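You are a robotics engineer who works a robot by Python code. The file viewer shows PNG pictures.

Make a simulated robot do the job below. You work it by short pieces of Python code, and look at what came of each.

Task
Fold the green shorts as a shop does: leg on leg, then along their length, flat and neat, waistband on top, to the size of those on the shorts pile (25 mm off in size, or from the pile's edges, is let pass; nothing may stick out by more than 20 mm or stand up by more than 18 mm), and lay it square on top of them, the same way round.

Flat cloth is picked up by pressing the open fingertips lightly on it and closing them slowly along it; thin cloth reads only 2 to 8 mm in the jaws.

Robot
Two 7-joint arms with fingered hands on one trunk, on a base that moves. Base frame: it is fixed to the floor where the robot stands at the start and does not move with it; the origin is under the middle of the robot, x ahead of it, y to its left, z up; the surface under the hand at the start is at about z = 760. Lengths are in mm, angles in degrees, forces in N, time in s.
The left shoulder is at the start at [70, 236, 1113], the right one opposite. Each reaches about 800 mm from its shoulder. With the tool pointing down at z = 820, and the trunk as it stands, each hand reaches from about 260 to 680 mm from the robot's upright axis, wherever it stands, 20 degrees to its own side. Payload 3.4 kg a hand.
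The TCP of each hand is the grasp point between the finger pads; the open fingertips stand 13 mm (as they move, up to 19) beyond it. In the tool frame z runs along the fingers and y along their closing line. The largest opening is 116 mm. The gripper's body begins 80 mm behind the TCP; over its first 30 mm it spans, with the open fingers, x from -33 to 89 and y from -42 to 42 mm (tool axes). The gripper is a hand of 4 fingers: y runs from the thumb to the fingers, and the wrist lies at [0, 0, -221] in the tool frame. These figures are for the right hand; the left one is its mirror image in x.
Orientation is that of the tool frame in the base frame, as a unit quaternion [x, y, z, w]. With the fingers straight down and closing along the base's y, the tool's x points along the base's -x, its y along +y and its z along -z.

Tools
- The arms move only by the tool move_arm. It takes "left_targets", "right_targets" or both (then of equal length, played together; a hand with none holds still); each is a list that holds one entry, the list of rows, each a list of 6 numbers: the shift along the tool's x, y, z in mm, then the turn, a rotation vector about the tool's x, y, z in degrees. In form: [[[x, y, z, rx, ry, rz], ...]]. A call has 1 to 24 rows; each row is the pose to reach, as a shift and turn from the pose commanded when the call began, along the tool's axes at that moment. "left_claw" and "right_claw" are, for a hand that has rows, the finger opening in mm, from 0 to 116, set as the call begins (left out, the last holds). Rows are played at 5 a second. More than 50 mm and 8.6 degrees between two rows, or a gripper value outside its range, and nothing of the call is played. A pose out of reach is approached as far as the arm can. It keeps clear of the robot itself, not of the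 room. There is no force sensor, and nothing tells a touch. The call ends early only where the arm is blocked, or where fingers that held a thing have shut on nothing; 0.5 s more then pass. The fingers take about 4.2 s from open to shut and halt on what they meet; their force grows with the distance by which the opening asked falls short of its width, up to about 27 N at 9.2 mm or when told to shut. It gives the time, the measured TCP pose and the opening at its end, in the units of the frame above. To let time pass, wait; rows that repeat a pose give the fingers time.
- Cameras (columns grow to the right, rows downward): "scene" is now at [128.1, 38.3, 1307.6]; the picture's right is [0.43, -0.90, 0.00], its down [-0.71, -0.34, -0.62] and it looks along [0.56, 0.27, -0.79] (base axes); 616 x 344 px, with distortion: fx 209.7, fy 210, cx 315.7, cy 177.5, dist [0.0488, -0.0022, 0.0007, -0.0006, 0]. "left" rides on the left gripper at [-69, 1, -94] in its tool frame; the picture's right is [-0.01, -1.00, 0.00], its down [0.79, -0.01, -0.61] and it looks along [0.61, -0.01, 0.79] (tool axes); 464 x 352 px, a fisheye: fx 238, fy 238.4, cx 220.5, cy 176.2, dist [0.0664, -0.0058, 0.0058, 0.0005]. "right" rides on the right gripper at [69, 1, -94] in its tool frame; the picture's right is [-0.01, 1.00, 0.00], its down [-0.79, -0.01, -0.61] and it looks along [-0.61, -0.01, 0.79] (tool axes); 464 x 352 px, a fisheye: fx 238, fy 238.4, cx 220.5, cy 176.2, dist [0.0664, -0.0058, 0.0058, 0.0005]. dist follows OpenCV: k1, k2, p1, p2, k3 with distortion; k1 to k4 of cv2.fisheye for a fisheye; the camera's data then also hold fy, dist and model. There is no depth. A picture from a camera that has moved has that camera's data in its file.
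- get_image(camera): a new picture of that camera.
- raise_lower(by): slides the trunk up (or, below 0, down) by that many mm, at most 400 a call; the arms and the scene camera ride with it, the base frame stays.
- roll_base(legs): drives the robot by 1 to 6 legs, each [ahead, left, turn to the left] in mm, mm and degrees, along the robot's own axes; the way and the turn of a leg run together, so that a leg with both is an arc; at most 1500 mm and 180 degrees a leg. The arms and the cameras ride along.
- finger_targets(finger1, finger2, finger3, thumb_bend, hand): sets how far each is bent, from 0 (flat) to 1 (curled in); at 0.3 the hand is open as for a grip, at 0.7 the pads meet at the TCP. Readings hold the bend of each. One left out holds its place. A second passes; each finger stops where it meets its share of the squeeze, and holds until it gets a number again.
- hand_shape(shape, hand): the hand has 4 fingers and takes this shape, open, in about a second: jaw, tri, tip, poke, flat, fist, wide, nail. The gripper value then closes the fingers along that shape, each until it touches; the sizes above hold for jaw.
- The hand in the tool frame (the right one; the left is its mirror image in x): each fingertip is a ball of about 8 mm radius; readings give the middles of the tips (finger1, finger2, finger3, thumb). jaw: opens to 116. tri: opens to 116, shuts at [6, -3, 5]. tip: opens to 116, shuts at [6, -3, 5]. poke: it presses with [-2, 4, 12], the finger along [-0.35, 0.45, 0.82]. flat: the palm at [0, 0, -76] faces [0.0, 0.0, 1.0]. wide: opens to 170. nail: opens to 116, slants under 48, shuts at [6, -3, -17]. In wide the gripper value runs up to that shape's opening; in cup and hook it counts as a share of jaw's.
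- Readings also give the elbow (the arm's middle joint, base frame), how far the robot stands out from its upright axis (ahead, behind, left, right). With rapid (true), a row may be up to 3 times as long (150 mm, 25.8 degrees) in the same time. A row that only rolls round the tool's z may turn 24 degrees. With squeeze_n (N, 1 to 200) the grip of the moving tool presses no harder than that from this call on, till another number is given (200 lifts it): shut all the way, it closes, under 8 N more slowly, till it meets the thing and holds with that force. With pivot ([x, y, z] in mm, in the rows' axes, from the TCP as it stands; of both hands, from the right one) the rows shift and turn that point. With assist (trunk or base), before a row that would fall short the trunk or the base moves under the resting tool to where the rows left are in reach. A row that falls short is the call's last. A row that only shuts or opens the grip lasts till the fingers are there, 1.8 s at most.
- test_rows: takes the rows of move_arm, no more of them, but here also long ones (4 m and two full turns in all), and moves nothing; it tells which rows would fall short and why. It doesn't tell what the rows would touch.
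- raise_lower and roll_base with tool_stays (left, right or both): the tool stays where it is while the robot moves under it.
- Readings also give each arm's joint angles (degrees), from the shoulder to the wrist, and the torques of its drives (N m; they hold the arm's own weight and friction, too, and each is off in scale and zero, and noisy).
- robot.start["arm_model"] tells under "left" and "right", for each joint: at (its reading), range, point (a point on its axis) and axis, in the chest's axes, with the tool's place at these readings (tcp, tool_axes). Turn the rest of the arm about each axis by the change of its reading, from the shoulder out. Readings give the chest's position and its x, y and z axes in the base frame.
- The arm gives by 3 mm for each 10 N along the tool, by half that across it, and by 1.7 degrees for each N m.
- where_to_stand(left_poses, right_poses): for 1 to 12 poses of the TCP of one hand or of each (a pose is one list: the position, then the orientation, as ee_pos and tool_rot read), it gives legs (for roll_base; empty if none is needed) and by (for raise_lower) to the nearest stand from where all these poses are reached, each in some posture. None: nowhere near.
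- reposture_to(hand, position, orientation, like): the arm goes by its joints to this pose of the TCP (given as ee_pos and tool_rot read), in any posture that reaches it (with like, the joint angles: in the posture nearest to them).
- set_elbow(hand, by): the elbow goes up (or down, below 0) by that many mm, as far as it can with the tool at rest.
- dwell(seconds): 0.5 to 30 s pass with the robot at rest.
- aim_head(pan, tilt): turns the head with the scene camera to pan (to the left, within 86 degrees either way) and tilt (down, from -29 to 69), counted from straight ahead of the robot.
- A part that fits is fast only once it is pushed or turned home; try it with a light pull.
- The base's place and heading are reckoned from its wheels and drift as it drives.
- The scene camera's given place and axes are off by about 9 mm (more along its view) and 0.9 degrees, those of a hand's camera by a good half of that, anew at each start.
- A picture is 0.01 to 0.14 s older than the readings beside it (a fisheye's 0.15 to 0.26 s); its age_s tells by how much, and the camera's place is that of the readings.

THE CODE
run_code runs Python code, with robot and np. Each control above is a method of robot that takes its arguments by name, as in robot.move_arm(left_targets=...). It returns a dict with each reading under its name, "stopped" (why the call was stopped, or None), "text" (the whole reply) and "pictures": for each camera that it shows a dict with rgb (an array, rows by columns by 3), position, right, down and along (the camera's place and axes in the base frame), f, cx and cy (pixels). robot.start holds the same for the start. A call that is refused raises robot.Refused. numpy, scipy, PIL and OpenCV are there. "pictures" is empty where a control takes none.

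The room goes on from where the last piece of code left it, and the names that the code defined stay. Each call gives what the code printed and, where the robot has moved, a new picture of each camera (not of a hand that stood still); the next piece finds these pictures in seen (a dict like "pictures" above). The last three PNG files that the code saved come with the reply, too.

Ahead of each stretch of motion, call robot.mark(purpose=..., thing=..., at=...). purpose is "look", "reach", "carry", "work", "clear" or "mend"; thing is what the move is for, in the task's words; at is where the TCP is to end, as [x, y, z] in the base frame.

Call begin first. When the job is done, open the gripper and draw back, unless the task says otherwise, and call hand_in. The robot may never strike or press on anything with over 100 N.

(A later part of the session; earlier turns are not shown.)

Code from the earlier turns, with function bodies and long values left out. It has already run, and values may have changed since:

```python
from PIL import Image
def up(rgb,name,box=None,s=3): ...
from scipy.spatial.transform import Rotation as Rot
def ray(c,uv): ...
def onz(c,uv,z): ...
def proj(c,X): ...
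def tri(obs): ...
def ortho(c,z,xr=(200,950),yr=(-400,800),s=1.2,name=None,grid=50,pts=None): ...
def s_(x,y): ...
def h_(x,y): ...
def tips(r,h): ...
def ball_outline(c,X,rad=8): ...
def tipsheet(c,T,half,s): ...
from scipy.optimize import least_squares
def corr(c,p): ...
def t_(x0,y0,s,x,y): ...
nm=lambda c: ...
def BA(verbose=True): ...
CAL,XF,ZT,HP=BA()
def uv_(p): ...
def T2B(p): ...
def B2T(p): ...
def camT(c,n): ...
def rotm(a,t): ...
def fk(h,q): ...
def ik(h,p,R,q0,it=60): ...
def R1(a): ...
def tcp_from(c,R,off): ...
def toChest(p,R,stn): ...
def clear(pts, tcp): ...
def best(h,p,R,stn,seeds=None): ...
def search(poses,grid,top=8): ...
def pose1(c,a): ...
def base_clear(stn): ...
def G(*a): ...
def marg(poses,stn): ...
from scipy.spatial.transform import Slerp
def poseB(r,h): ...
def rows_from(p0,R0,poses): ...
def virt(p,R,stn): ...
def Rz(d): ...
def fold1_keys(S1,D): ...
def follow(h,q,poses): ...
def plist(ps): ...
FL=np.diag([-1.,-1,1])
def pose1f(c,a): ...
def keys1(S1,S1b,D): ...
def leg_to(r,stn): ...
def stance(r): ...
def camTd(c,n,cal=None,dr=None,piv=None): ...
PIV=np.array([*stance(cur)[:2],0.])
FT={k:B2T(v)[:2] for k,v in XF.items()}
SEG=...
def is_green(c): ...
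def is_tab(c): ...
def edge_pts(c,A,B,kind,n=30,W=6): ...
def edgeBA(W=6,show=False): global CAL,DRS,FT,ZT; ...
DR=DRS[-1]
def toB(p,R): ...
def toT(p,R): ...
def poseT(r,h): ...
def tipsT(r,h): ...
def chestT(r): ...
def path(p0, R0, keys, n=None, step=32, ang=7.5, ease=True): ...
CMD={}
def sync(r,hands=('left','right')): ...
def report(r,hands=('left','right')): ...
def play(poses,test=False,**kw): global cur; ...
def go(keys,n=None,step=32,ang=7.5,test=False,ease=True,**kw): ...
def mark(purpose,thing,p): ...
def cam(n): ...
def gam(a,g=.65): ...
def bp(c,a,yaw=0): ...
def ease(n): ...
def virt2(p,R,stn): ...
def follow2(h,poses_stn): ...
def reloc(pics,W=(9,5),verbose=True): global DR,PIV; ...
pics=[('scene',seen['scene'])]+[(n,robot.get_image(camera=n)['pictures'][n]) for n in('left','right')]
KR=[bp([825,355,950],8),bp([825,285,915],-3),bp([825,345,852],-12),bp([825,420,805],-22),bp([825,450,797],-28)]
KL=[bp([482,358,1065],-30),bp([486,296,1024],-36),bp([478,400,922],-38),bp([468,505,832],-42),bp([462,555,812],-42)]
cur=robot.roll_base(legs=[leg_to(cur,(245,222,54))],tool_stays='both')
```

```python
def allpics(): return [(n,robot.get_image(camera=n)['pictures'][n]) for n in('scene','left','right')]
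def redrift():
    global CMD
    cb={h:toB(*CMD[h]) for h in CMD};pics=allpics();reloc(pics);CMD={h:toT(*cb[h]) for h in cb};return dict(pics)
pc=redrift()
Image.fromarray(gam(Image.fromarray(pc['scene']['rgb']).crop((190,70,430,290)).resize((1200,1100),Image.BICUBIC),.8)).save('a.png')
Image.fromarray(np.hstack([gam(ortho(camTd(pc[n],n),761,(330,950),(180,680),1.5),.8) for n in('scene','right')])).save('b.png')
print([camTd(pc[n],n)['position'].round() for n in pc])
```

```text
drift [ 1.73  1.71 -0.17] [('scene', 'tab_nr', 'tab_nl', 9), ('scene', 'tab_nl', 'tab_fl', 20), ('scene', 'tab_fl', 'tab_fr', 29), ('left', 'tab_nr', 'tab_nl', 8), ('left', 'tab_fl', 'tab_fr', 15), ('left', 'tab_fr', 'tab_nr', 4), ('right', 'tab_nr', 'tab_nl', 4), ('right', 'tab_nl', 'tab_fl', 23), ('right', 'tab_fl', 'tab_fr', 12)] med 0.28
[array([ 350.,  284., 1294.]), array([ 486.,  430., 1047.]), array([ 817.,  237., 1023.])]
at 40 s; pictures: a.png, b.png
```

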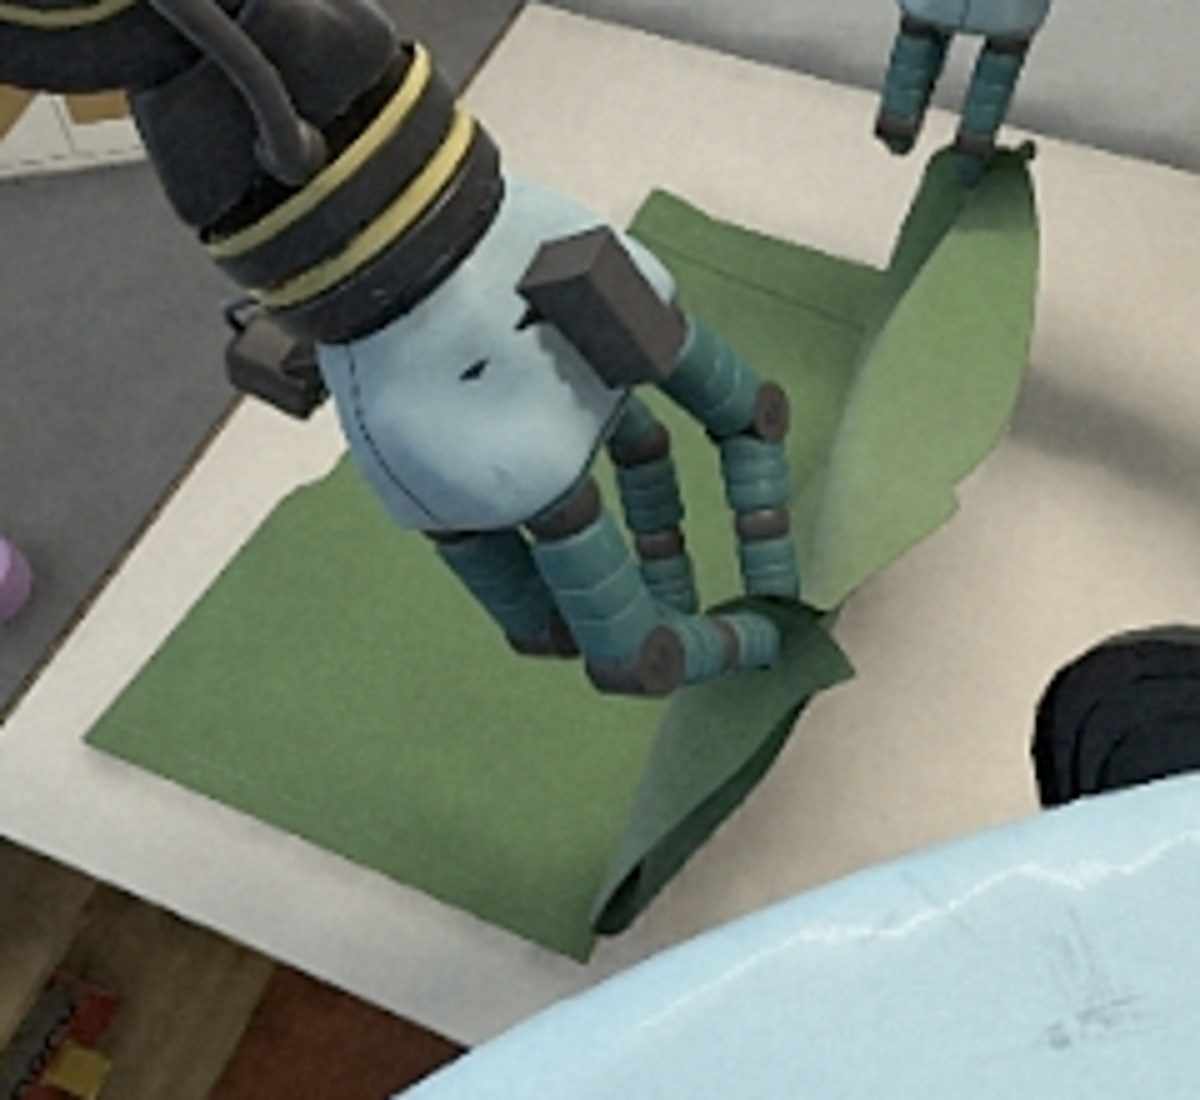

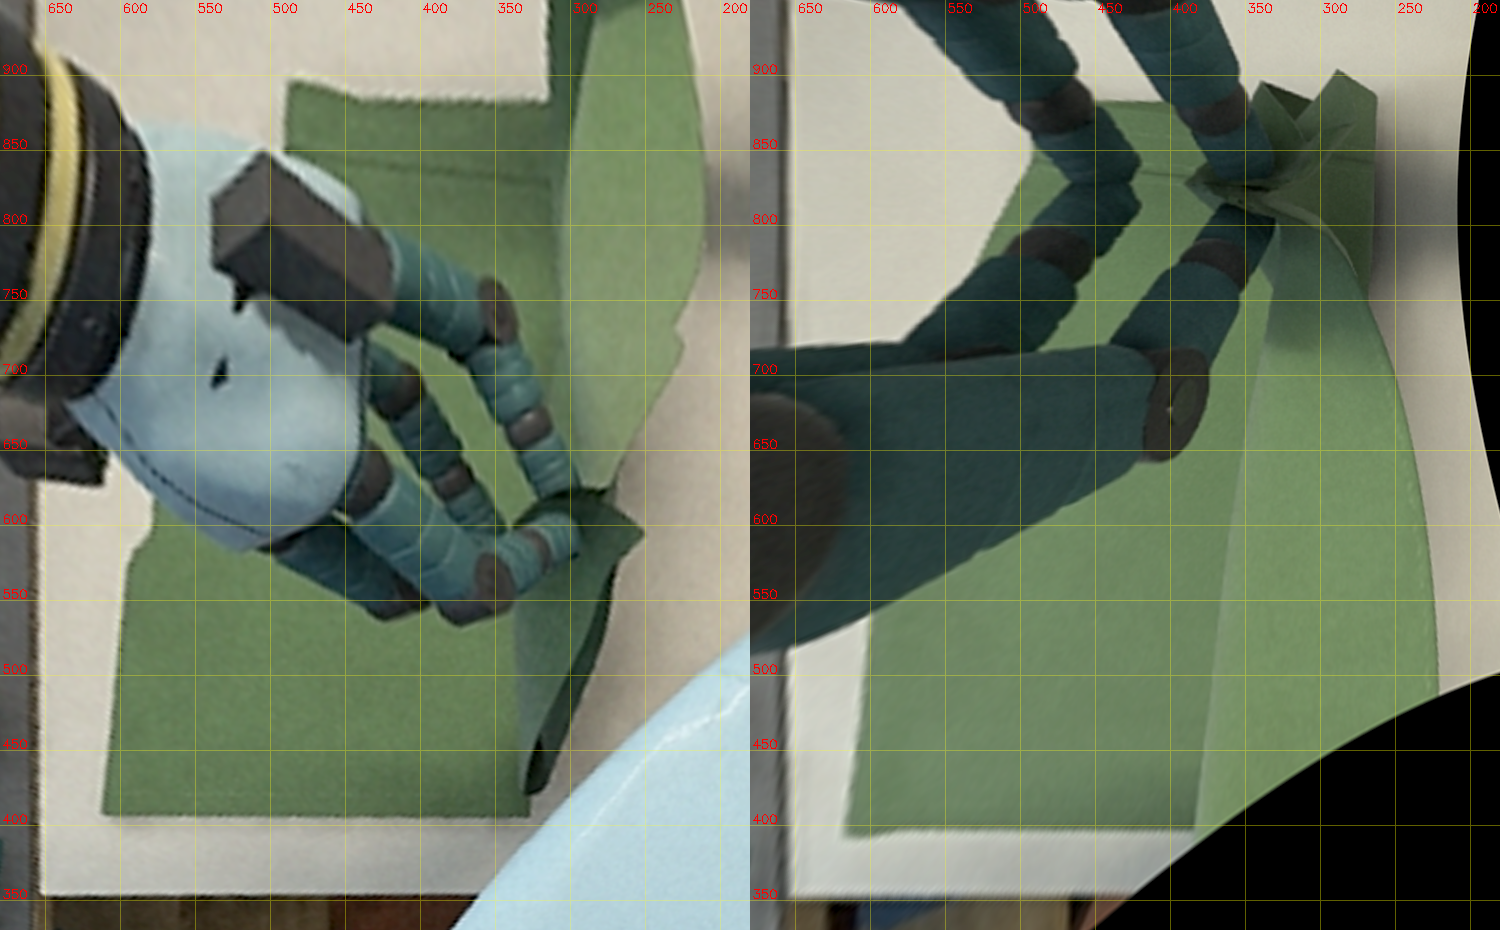

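```python
KR=[bp([825,320,888],-8),bp([825,375,838],-16),bp([825,425,806],-24),bp([825,450,797],-28)]
KL=[bp([480,345,992],-37),bp([472,430,908],-40),bp([466,510,838],-42),bp([465,553,812],-42)]
def keyed(h,K,n):
    from scipy.interpolate import PchipInterpolator as PI
    Ps=np.array([CMD[h][0]]+[k[0] for k in K]);Rs=Rot.from_matrix([CMD[h][1]]+[k[1] for k in K])
    return Ps,Rs
def gosync(keys,n,s=None,**kw):
    from scipy.interpolate import PchipInterpolator as PI
    PR={h:keyed(h,K,n) for h,K in keys.items()}
    if s is None:
        d=np.max([np.maximum(np.linalg.norm(np.diff(Ps,axis=0),axis=1)/32,np.degrees((Rs[:-1].inv()*Rs[1:]).magnitude())/7.5) for Ps,Rs in PR.values()],0)+1e-3
        s=np.r_[0,np.cumsum(d)]
    s=np.array(s,float);t=np.minimum(ease(n)*s[-1],s[-1])
    return play({h:[(PI(s,Ps)(x),Slerp(s,Rs)(x).as_matrix()) for x in t] for h,(Ps,Rs) in PR.items()},**kw)
mark('work','green shorts, right leg onto the left',KR[-1][0])
gosync({'right':KR,'left':KL},18)
```

```text
t 45.0 stopped None stance [ 243.6  220.4   54.2 1112.9]
right tcp [823.9 470.5 791.8] err [-1.1  1.8  0. ] rot err [ 0.3 -0.2  0. ] w 7.2 q [86, 21, -114, 38, -82, 97, 70]
   tips [[812.5, 452.4, 796.8], [818.4, 487.9, 784.3], [828.8, 487.9, 784.2], [831.0, 452.6, 795.9]] local [[18.4, 11.4, 4.0], [-18.9, 5.5, -1.5], [-18.9, -4.9, -1.3], [17.8, -7.1, 4.7]] bend [0.68, 0.73, 0.73, 0.73]
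left tcp [464.5 569.7 802.3] err [-0.5 -0.3 -0.1] rot err [ 0.2 -0.2 -0.1] w 0.0 q [75, 25, -94, 75, -58, 81, -11]
   tips [[457.7, 579.6, 785.0], [452.2, 554.2, 813.6], [469.9, 554.0, 813.4], [466.4, 580.4, 786.0]] local [[-18.9, 6.9, 6.3], [19.1, 12.2, 1.9], [19.0, -5.5, 2.2], [-18.8, -1.8, 5.0]] bend [0.7, 0.68, 0.72, 0.7]
at 45 s; pictures: scene, right, left
```

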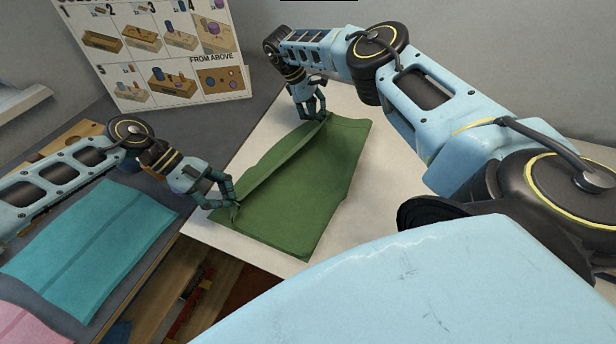

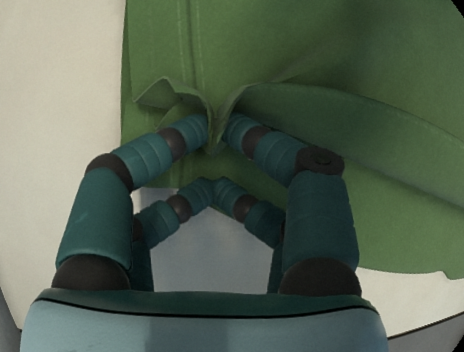

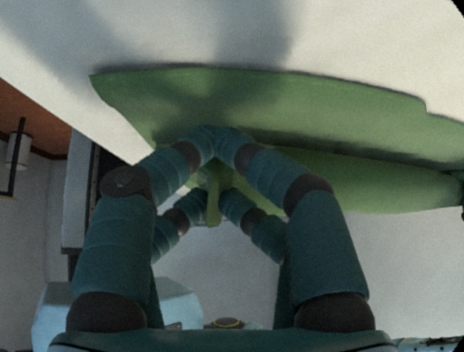

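```python
def crop(rgb,box,s,name,g=.8,rot=0):
    im=Image.fromarray(rgb).crop(box);im=im.resize((int(im.width*s),int(im.height*s)),Image.BICUBIC).rotate(rot)
    Image.fromarray(gam(im,g)).save(name)
crop(seen['scene']['rgb'],(180,85,400,275),6,'a.png')
Image.fromarray(np.hstack([gam(ortho(cam(n),765,(330,950),(230,680),1.7),.8) for n in('scene','right')])).save('b.png')
crop(seen['left']['rgb'],(60,40,464,260),3.5,'c.png',.6,180)
```

```text
at 45 s; pictures: a.png, b.png, c.png
```

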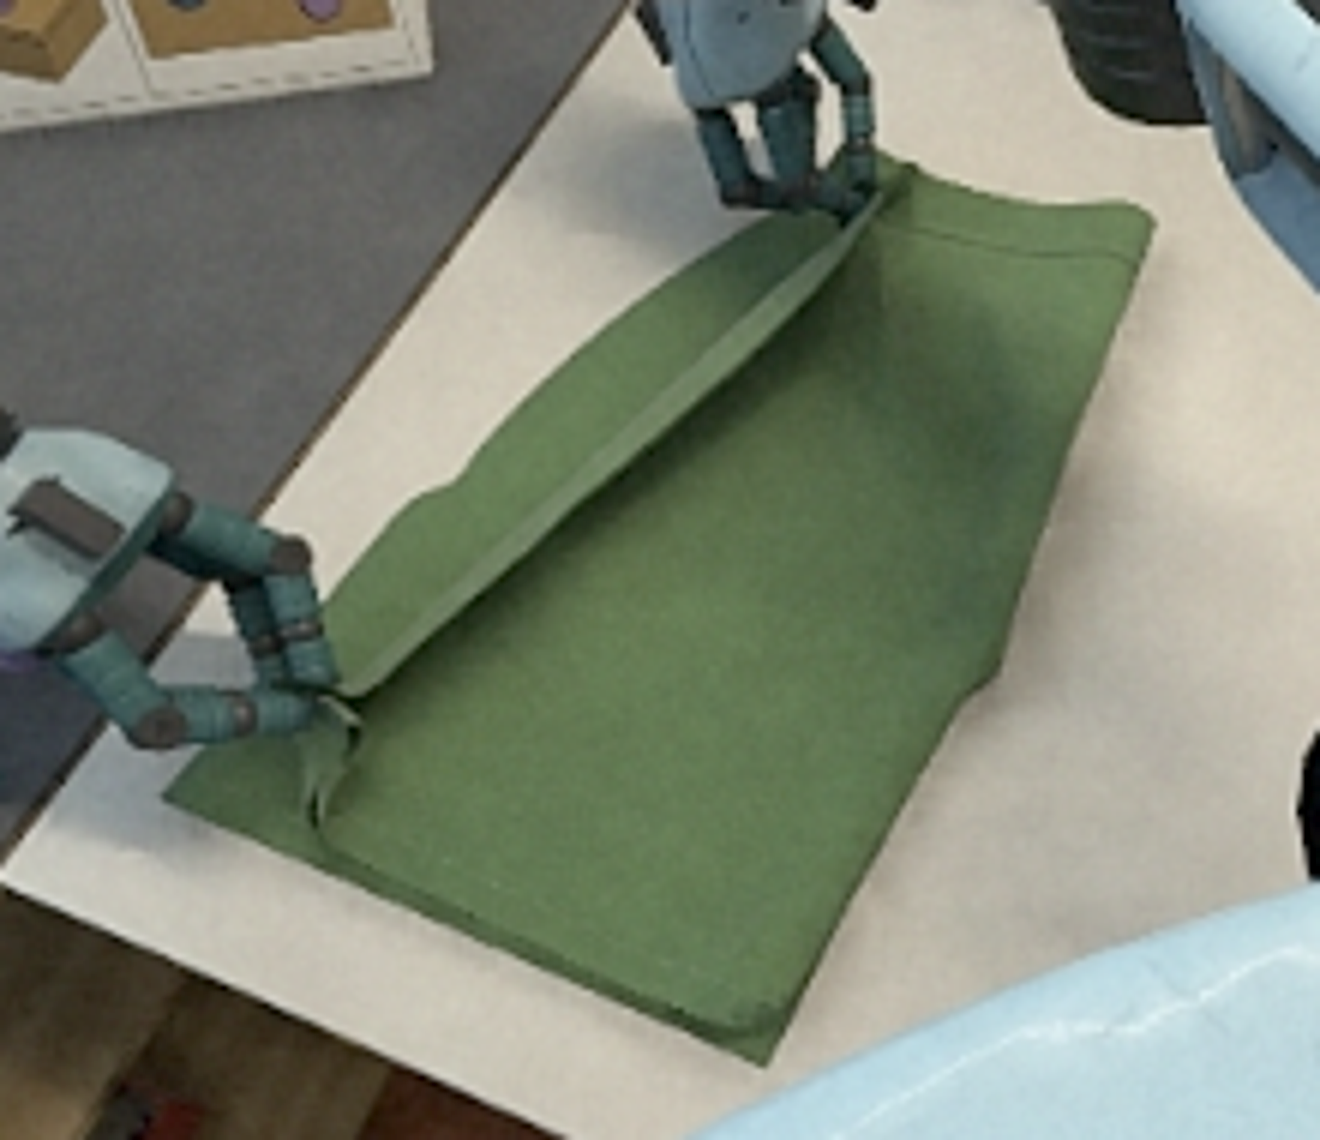

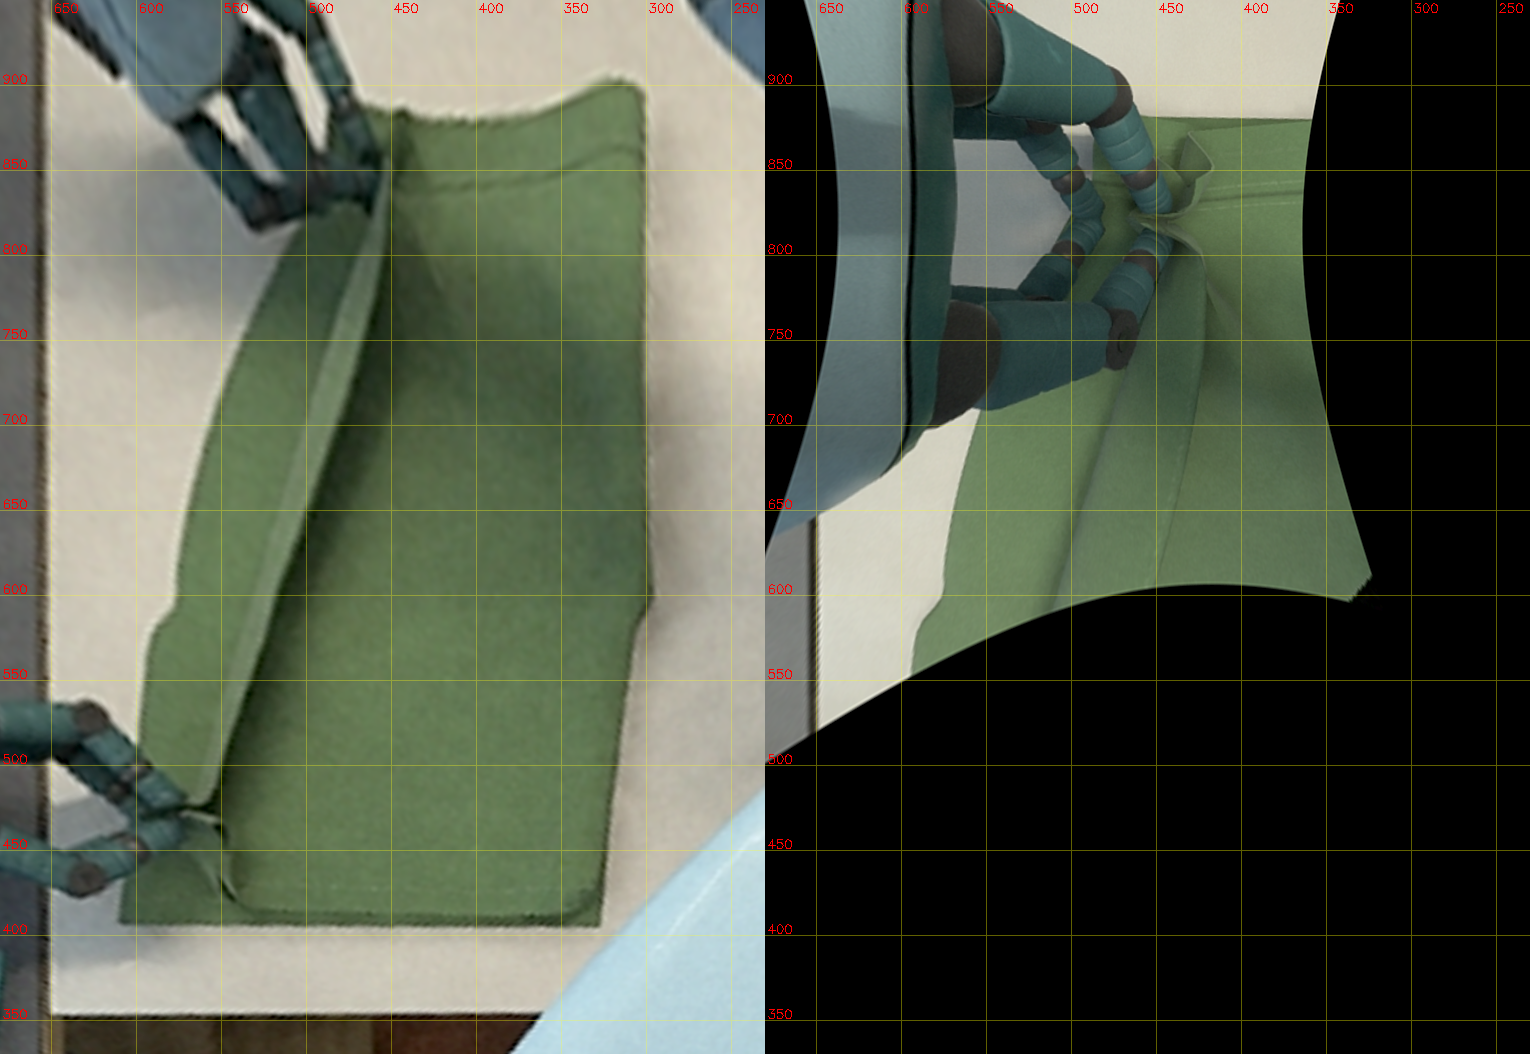

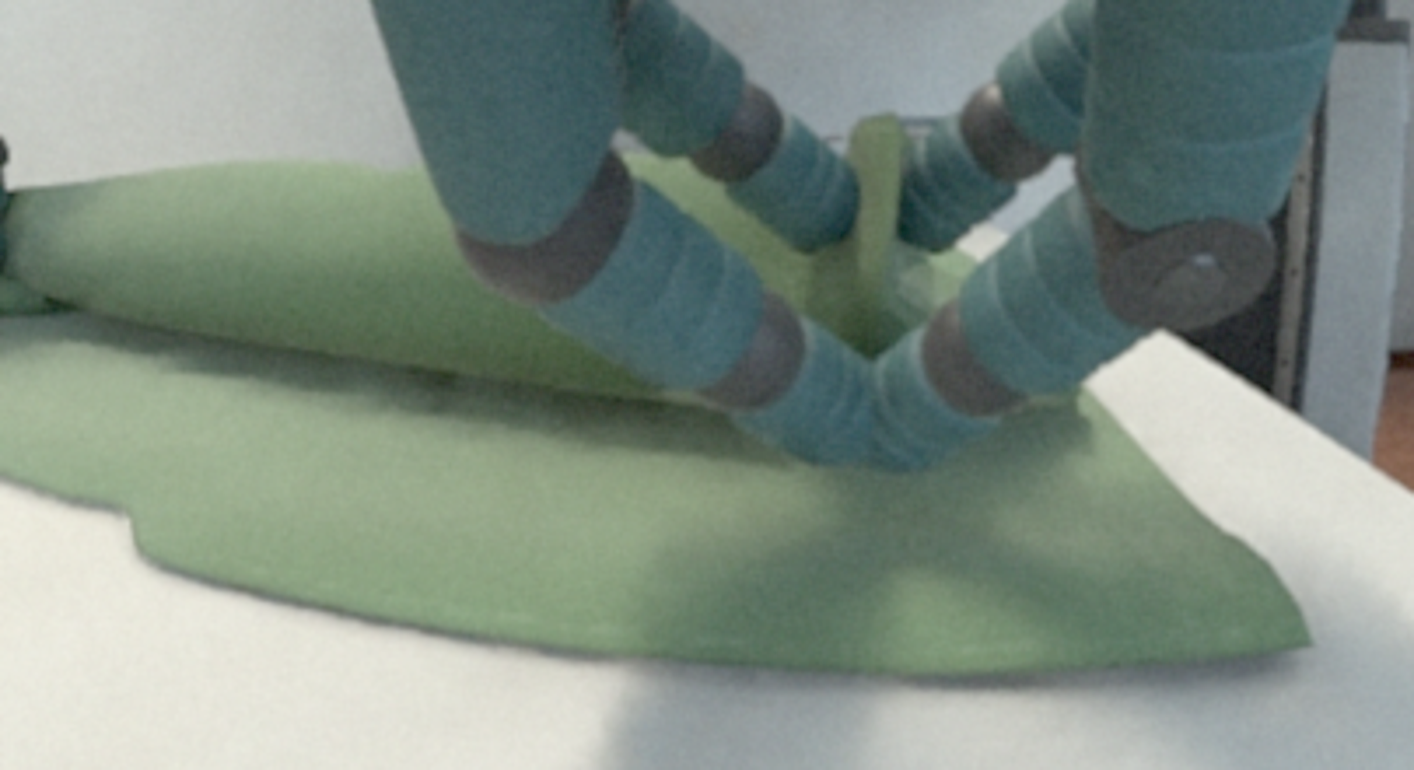

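```python
mark('clear','green shorts',bp([835,490,880],-8)[0])
KR=[bp([827,456,793],-28),bp([833,460,793],-28),bp([836,482,815],-20),bp([835,495,880],-8)]
KL=[bp([463,561,808],-42),bp([456,567,809],-42),bp([452,605,840],-38),bp([455,625,920],-25)]
gosync({'right':KR,'left':KL},14,s=[0,1.5,4.5,7.5,11],left_claw=48,right_claw=48)
crop(robot.get_image(camera='scene')['pictures']['scene']['rgb'],(180,85,400,275),6,'a.png')
```

```text
t 48.7 stopped None stance [ 243.6  220.4   54.2 1112.9]
right tcp [834.1 514.7 881.7] err [-0.9  0.3  0.2] rot err [-0.3  0.   0.1] w 48.6 q [97, 34, -107, 56, -80, 90, 74]
   tips [[800.8, 495.7, 878.9], [801.8, 533.1, 875.1], [865.6, 532.5, 875.0], [866.4, 496.0, 879.4]] local [[18.3, 33.3, 5.5], [-19.2, 32.3, 3.9], [-18.6, -31.5, 4.0], [18.2, -32.3, 5.0]] bend [0.53, 0.54, 0.54, 0.53]
left tcp [454.4 643.8 916.1] err [-0.6 -0.2  0.3] rot err [-0.1 -0.3  0. ] w 47.9 q [92, 30, -92, 81, -64, 91, -3]
   tips [[422.6, 659.1, 903.3], [422.8, 624.4, 920.2], [486.9, 624.7, 920.3], [486.2, 658.8, 903.7]] local [[-19.3, 31.9, 4.9], [19.3, 31.6, 4.3], [19.0, -32.5, 4.4], [-18.9, -31.7, 5.0]] bend [0.53, 0.53, 0.53, 0.54]
at 49 s; pictures: scene, right, left, a.png
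```

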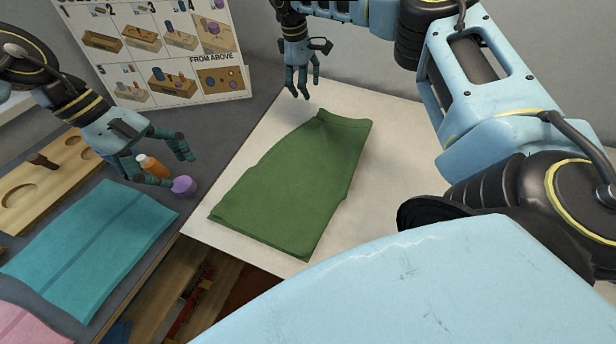

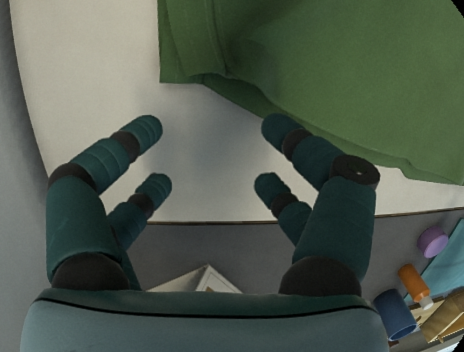

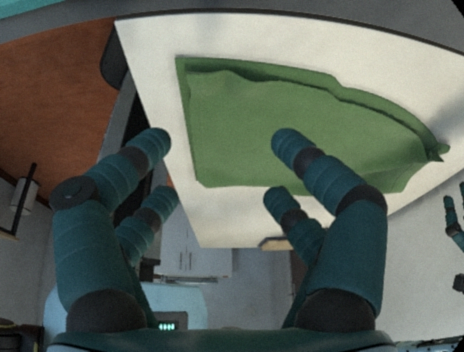

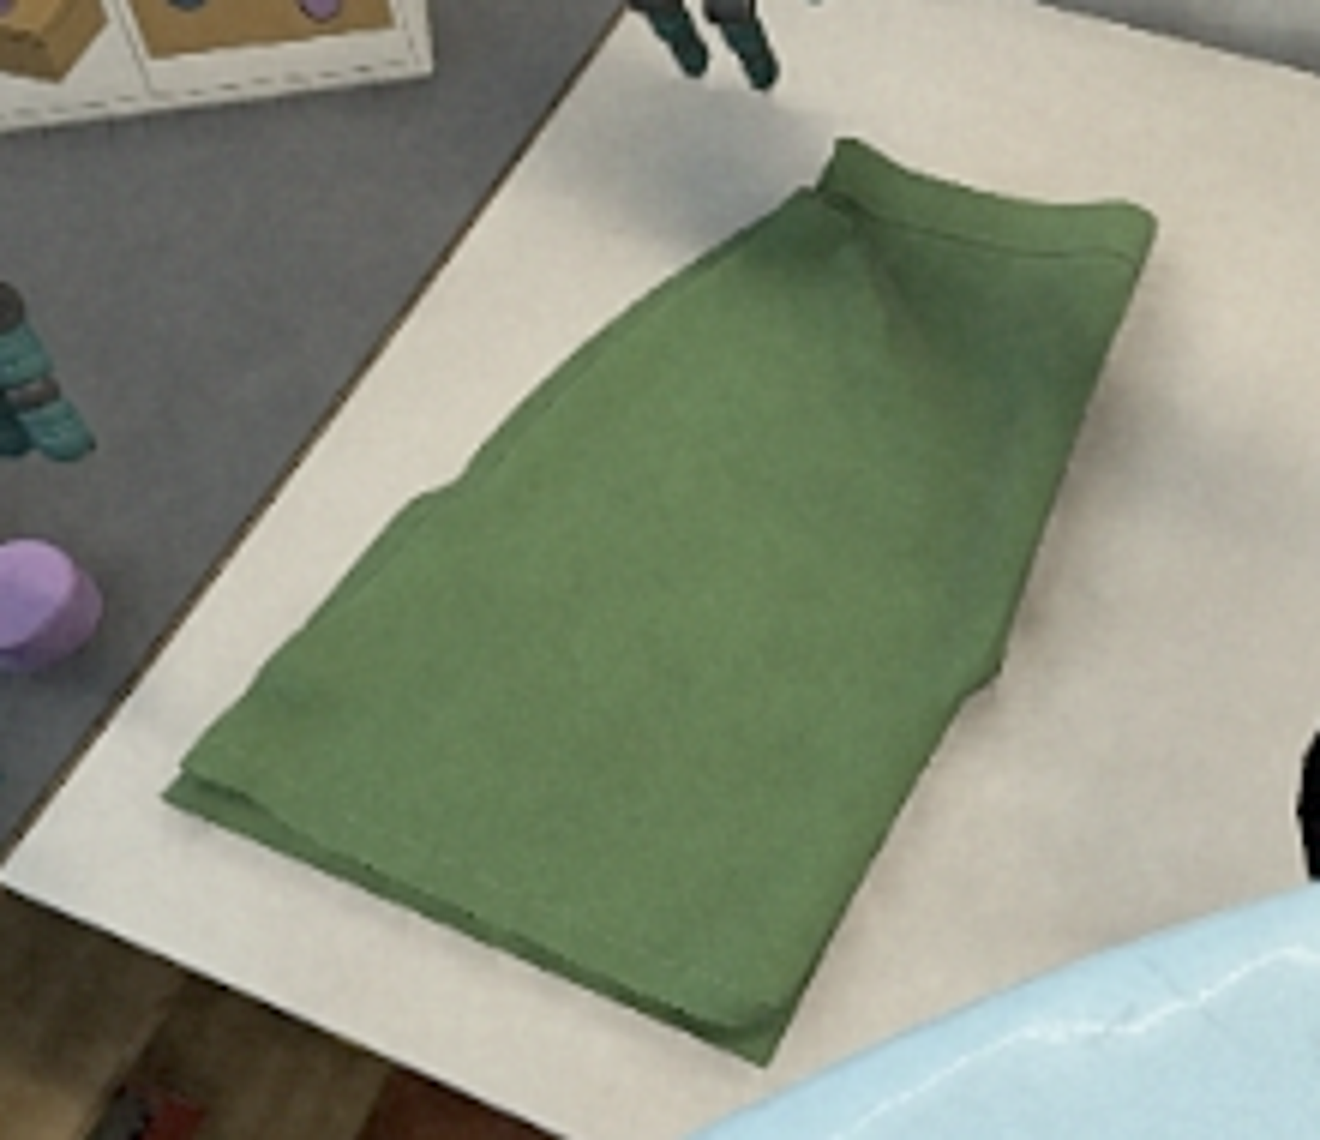

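```python
pc=dict(allpics())
Image.fromarray(np.hstack([gam(ortho(camTd(pc[n],n),765,(370,930),(270,660),1.5),.8) for n in pc])).save('a.png')
crop(pc['left']['rgb'],(160,40,464,210),5,'b.png',.7,180)
crop(pc['right']['rgb'],(130,0,464,200),4.5,'c.png',.55,180)
print([camTd(pc[n],n)['position'].round() for n in pc])
```

```text
[array([ 350.,  286., 1294.]), array([453., 753., 969.]), array([828., 458., 992.])]
at 49 s; pictures: a.png, b.png, c.png
```

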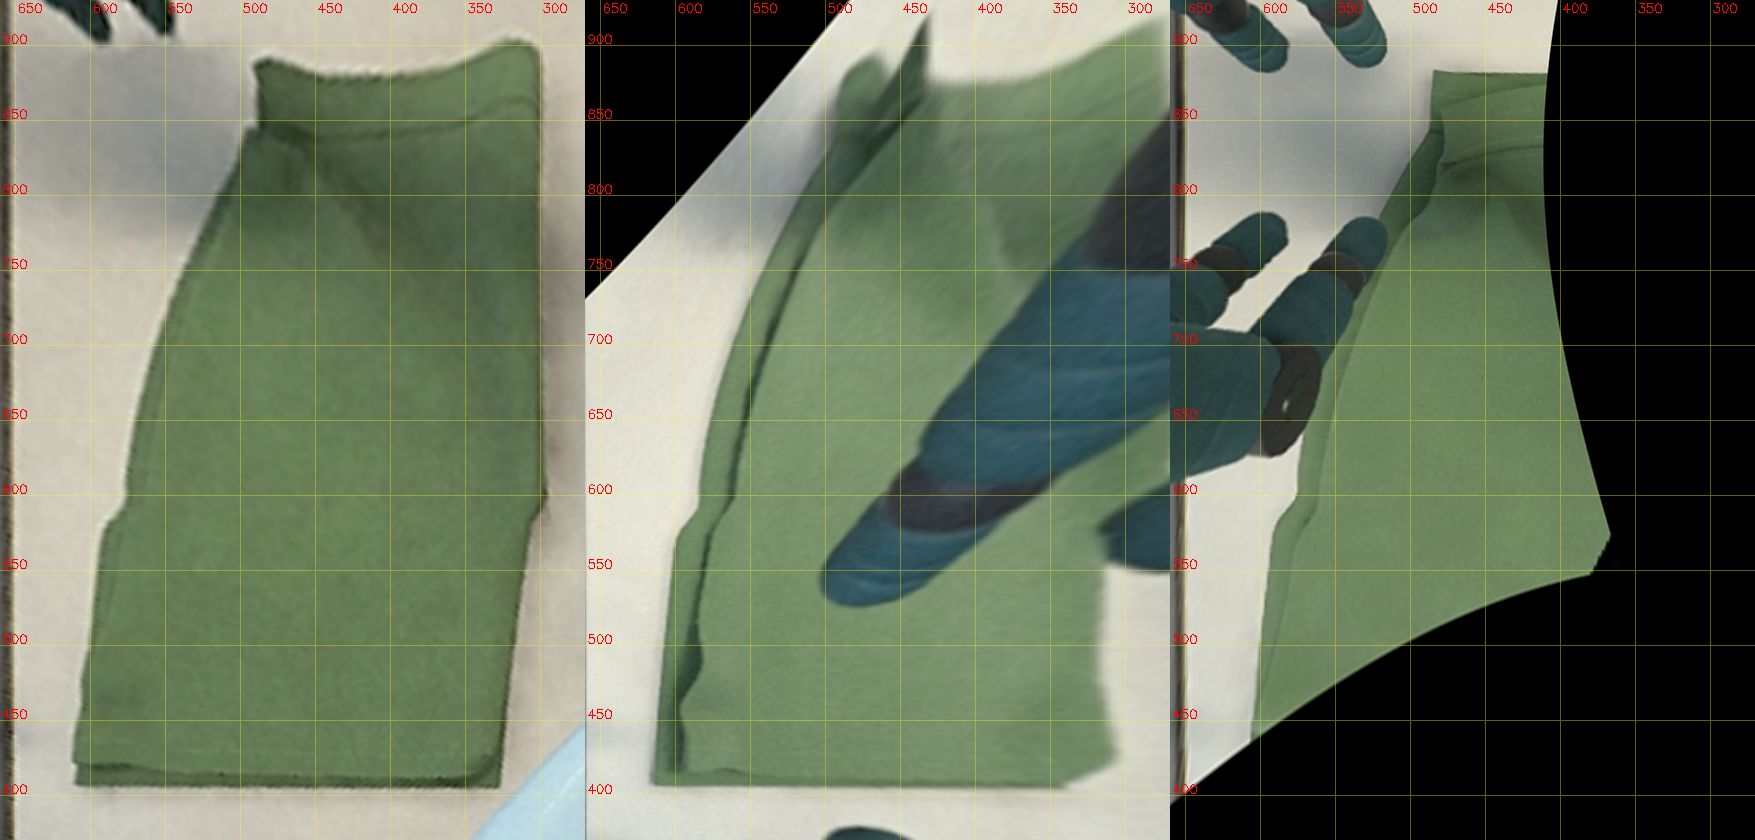

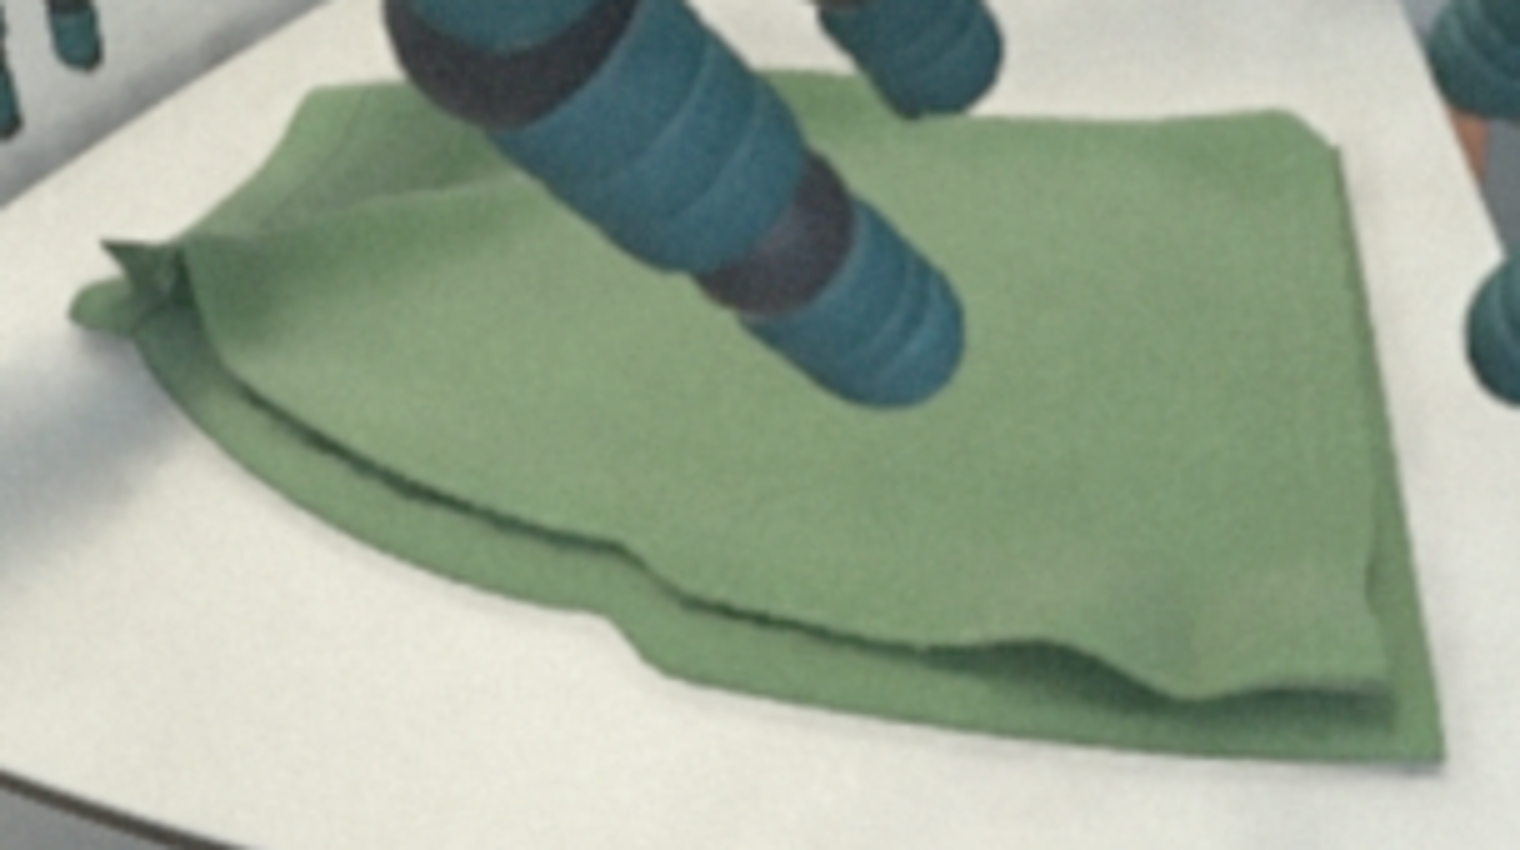

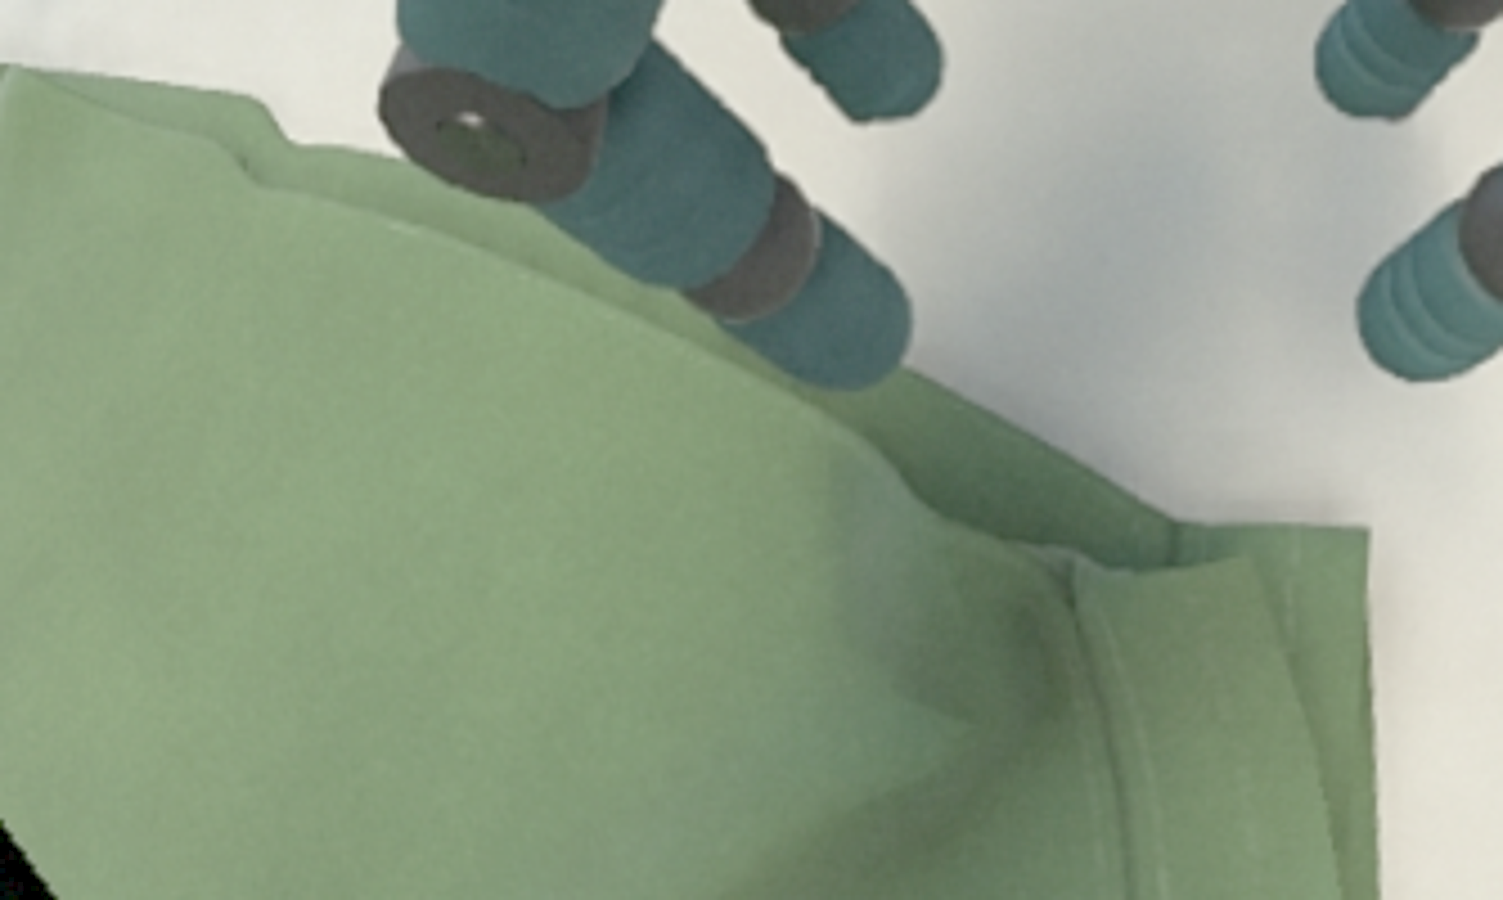

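```python
cl,cr,cs=[camTd(pc[n],n) for n in('left','right','scene')]
l_=lambda x,y:(464-x/5-.5,210-y/5-.5);r_=lambda x,y:(464-x/4.5-.5,200-y/4.5-.5)
print('top corner',tri([(cl,l_(103,241)),(cr,r_(1250,557))]))
print('ridge',tri([(cl,l_(190,238)),(cr,r_(1060,548))]))
print('bottom corner',tri([(cl,l_(70,315)),(cr,r_(1369,528))]))
print('notch top',tri([(cl,l_(615,543)),(cr,r_(250,182))]),'notch bottom',tri([(cl,l_(600,612)),(cr,r_(290,142))]))
s2=lambda x,y:(180+x/6-.5,85+y/6-.5)
print('nose',tri([(cl,l_(320,88)),(cs,s2(1130,203))]))
print('hem top',tri([(cl,l_(1385,682)),(cs,s2(181,767))]),'hem bottom',tri([(cl,l_(1445,760)),(cs,s2(163,797))]))
print('inner',tri([(cl,l_(1285,110)),(cs,s2(790,1000))]))
```

```text
top corner (array([854.04118883, 476.60146113, 793.11398673]), [0.4, 0.4])
ridge (array([816.19609357, 474.44136273, 792.31275835]), [6.2, 6.2])
bottom corner (array([883.50944754, 484.39704831, 764.40449258]), [0.3, 0.3])
notch top (array([595.13744074, 562.78491434, 769.57190206]), [2.5, 2.5]) notch bottom (array([595.86514863, 579.02695252, 761.30354633]), [1.4, 1.4])
nose (array([877.83498003, 316.21207355, 784.4380037 ]), [4.1, 4.1])
hem top (array([419.40133583, 602.94453301, 777.76717993]), [0.5, 0.5]) hem bottom (array([407.04103385, 611.36651583, 762.30209268]), [1.0, 1.0])
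inner (array([427.62232105, 327.99454186, 775.27501544]), [2.6, 2.6])
at 49 s; pictures: none, as the robot has not moved
```

```python
def vp(c,R): return tcp_from(c,R,[0,0,4.2]),R
Rv=R1(0)@FL
mark('mend','green shorts, pleat at the waistband corner',vp([814,444,773],Rv)[0])
sync(cur)
go({'right':[vp([816,450,820],Rv),vp([814,444,773.5],Rv)]},n=9,right_claw=32)
```

```text
t 50.9 stopped None stance [ 243.6  220.4   54.2 1112.4]
right tcp [813.9 444.7 779.4] err [-0.1  0.7  1.7] rot err [ 0.1 -0.1  0.2] w 31.2 q [92, 55, -113, 85, -87, 69, 83]
   tips [[790.5, 425.3, 774.3], [789.9, 463.5, 775.4], [836.7, 463.0, 775.1], [837.5, 427.0, 774.3]] local [[19.3, 23.5, 5.0], [-18.9, 24.0, 4.0], [-18.2, -22.8, 4.4], [17.8, -23.5, 5.1]] bend [0.59, 0.59, 0.59, 0.6]
at 51 s; pictures: scene, right
```

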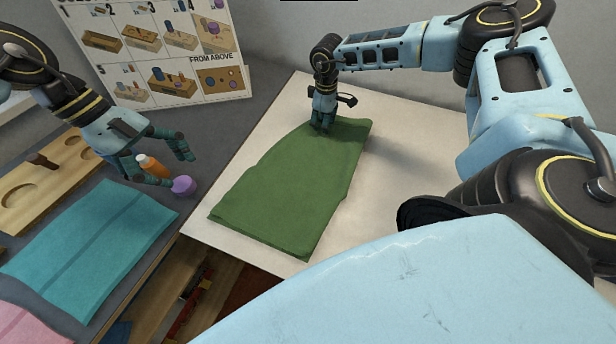

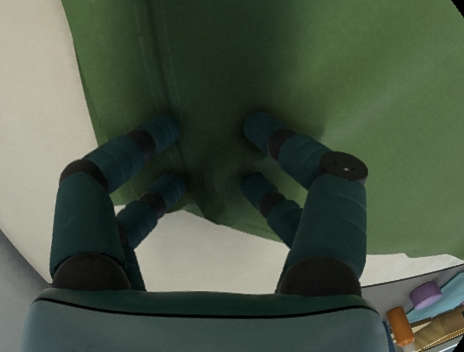

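```python
pc=dict(allpics())
crop(pc['right']['rgb'],(60,40,360,270),4.5,'a.png',.5,180)
crop(pc['left']['rgb'],(340,110,464,210),9,'b.png',.6,180)
```

```text
at 51 s; pictures: a.png, b.png
```

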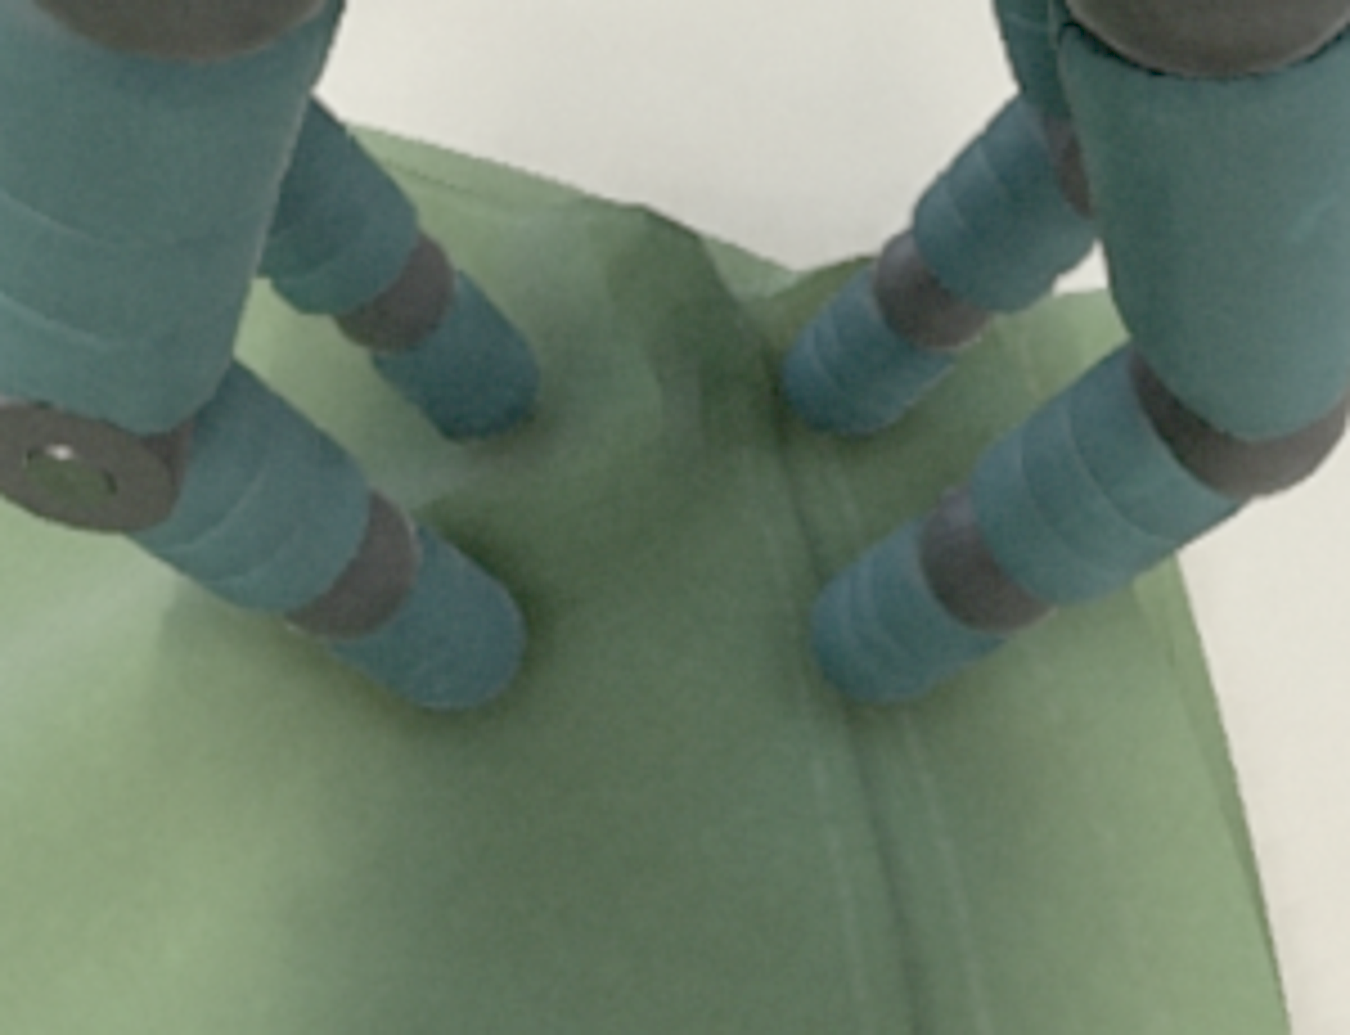

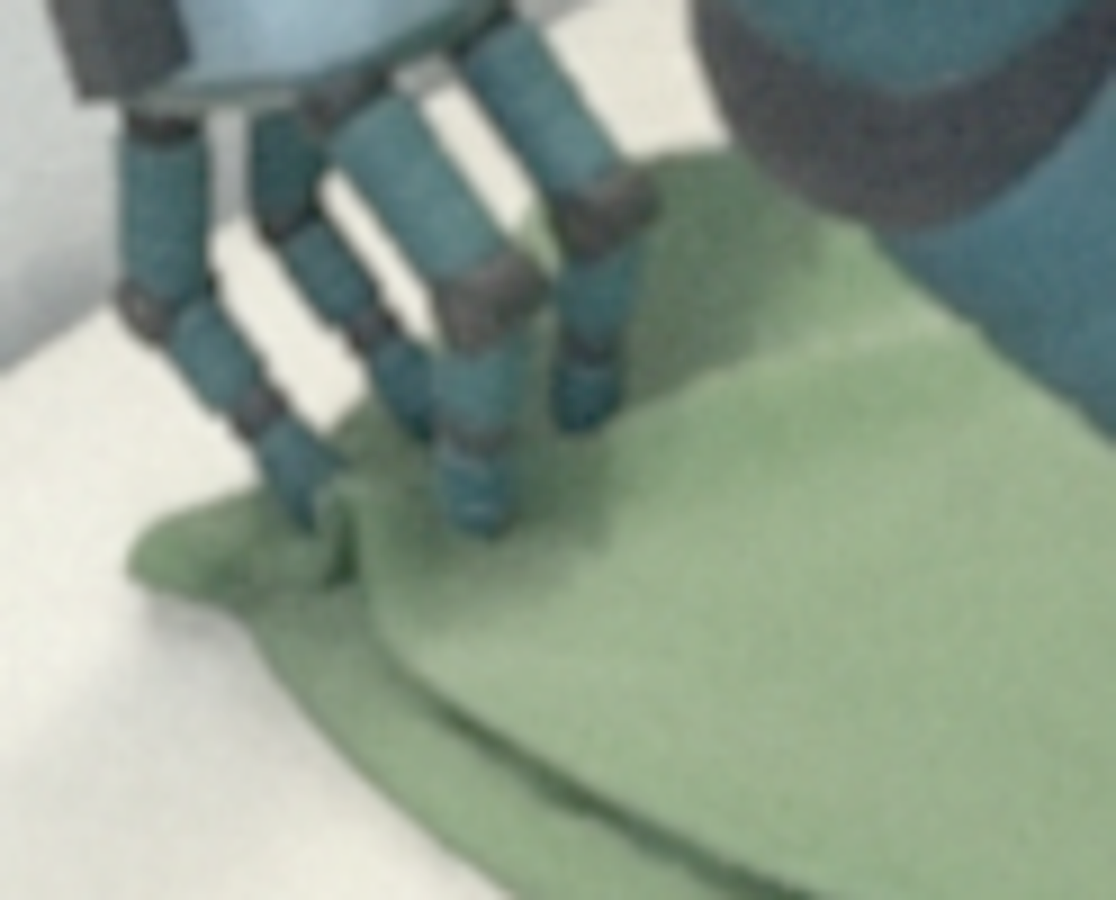

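```python
ps=[vp([814+min(11,2.75*(i+1)),444,773.5],Rv) for i in range(6)]+[vp([825,444,z],Rv) for z in(780,798,825,850,865)]
play({'right':ps},right_claw=54)
pc=dict(allpics())
crop(pc['right']['rgb'],(100,0,400,230),4.5,'a.png',.55,180)
crop(pc['left']['rgb'],(340,110,464,210),9,'b.png',.6,180)
Image.fromarray(np.hstack([gam(ortho(camTd(pc[n],n),768,(370,930),(270,660),1.5),.8) for n in pc])).save('c.png')
```

```text
t 54.4 stopped None stance [ 243.6  220.4   54.2 1112.3]
right tcp [824.2 444.6 868.9] err [-0.8  0.6 -0.3] rot err [ 0.1 -0.1  0.2] w 53.2 q [100, 58, -108, 87, -84, 81, 82]
   tips [[789.7, 425.5, 864.2], [789.3, 463.3, 864.6], [859.2, 463.6, 864.4], [859.3, 426.6, 864.6]] local [[19.0, 34.6, 4.6], [-18.8, 34.9, 4.3], [-18.9, -35.0, 4.6], [18.1, -35.0, 4.3]] bend [0.52, 0.52, 0.51, 0.52]
at 54 s; pictures: scene, right, a.png, b.png, c.png
```

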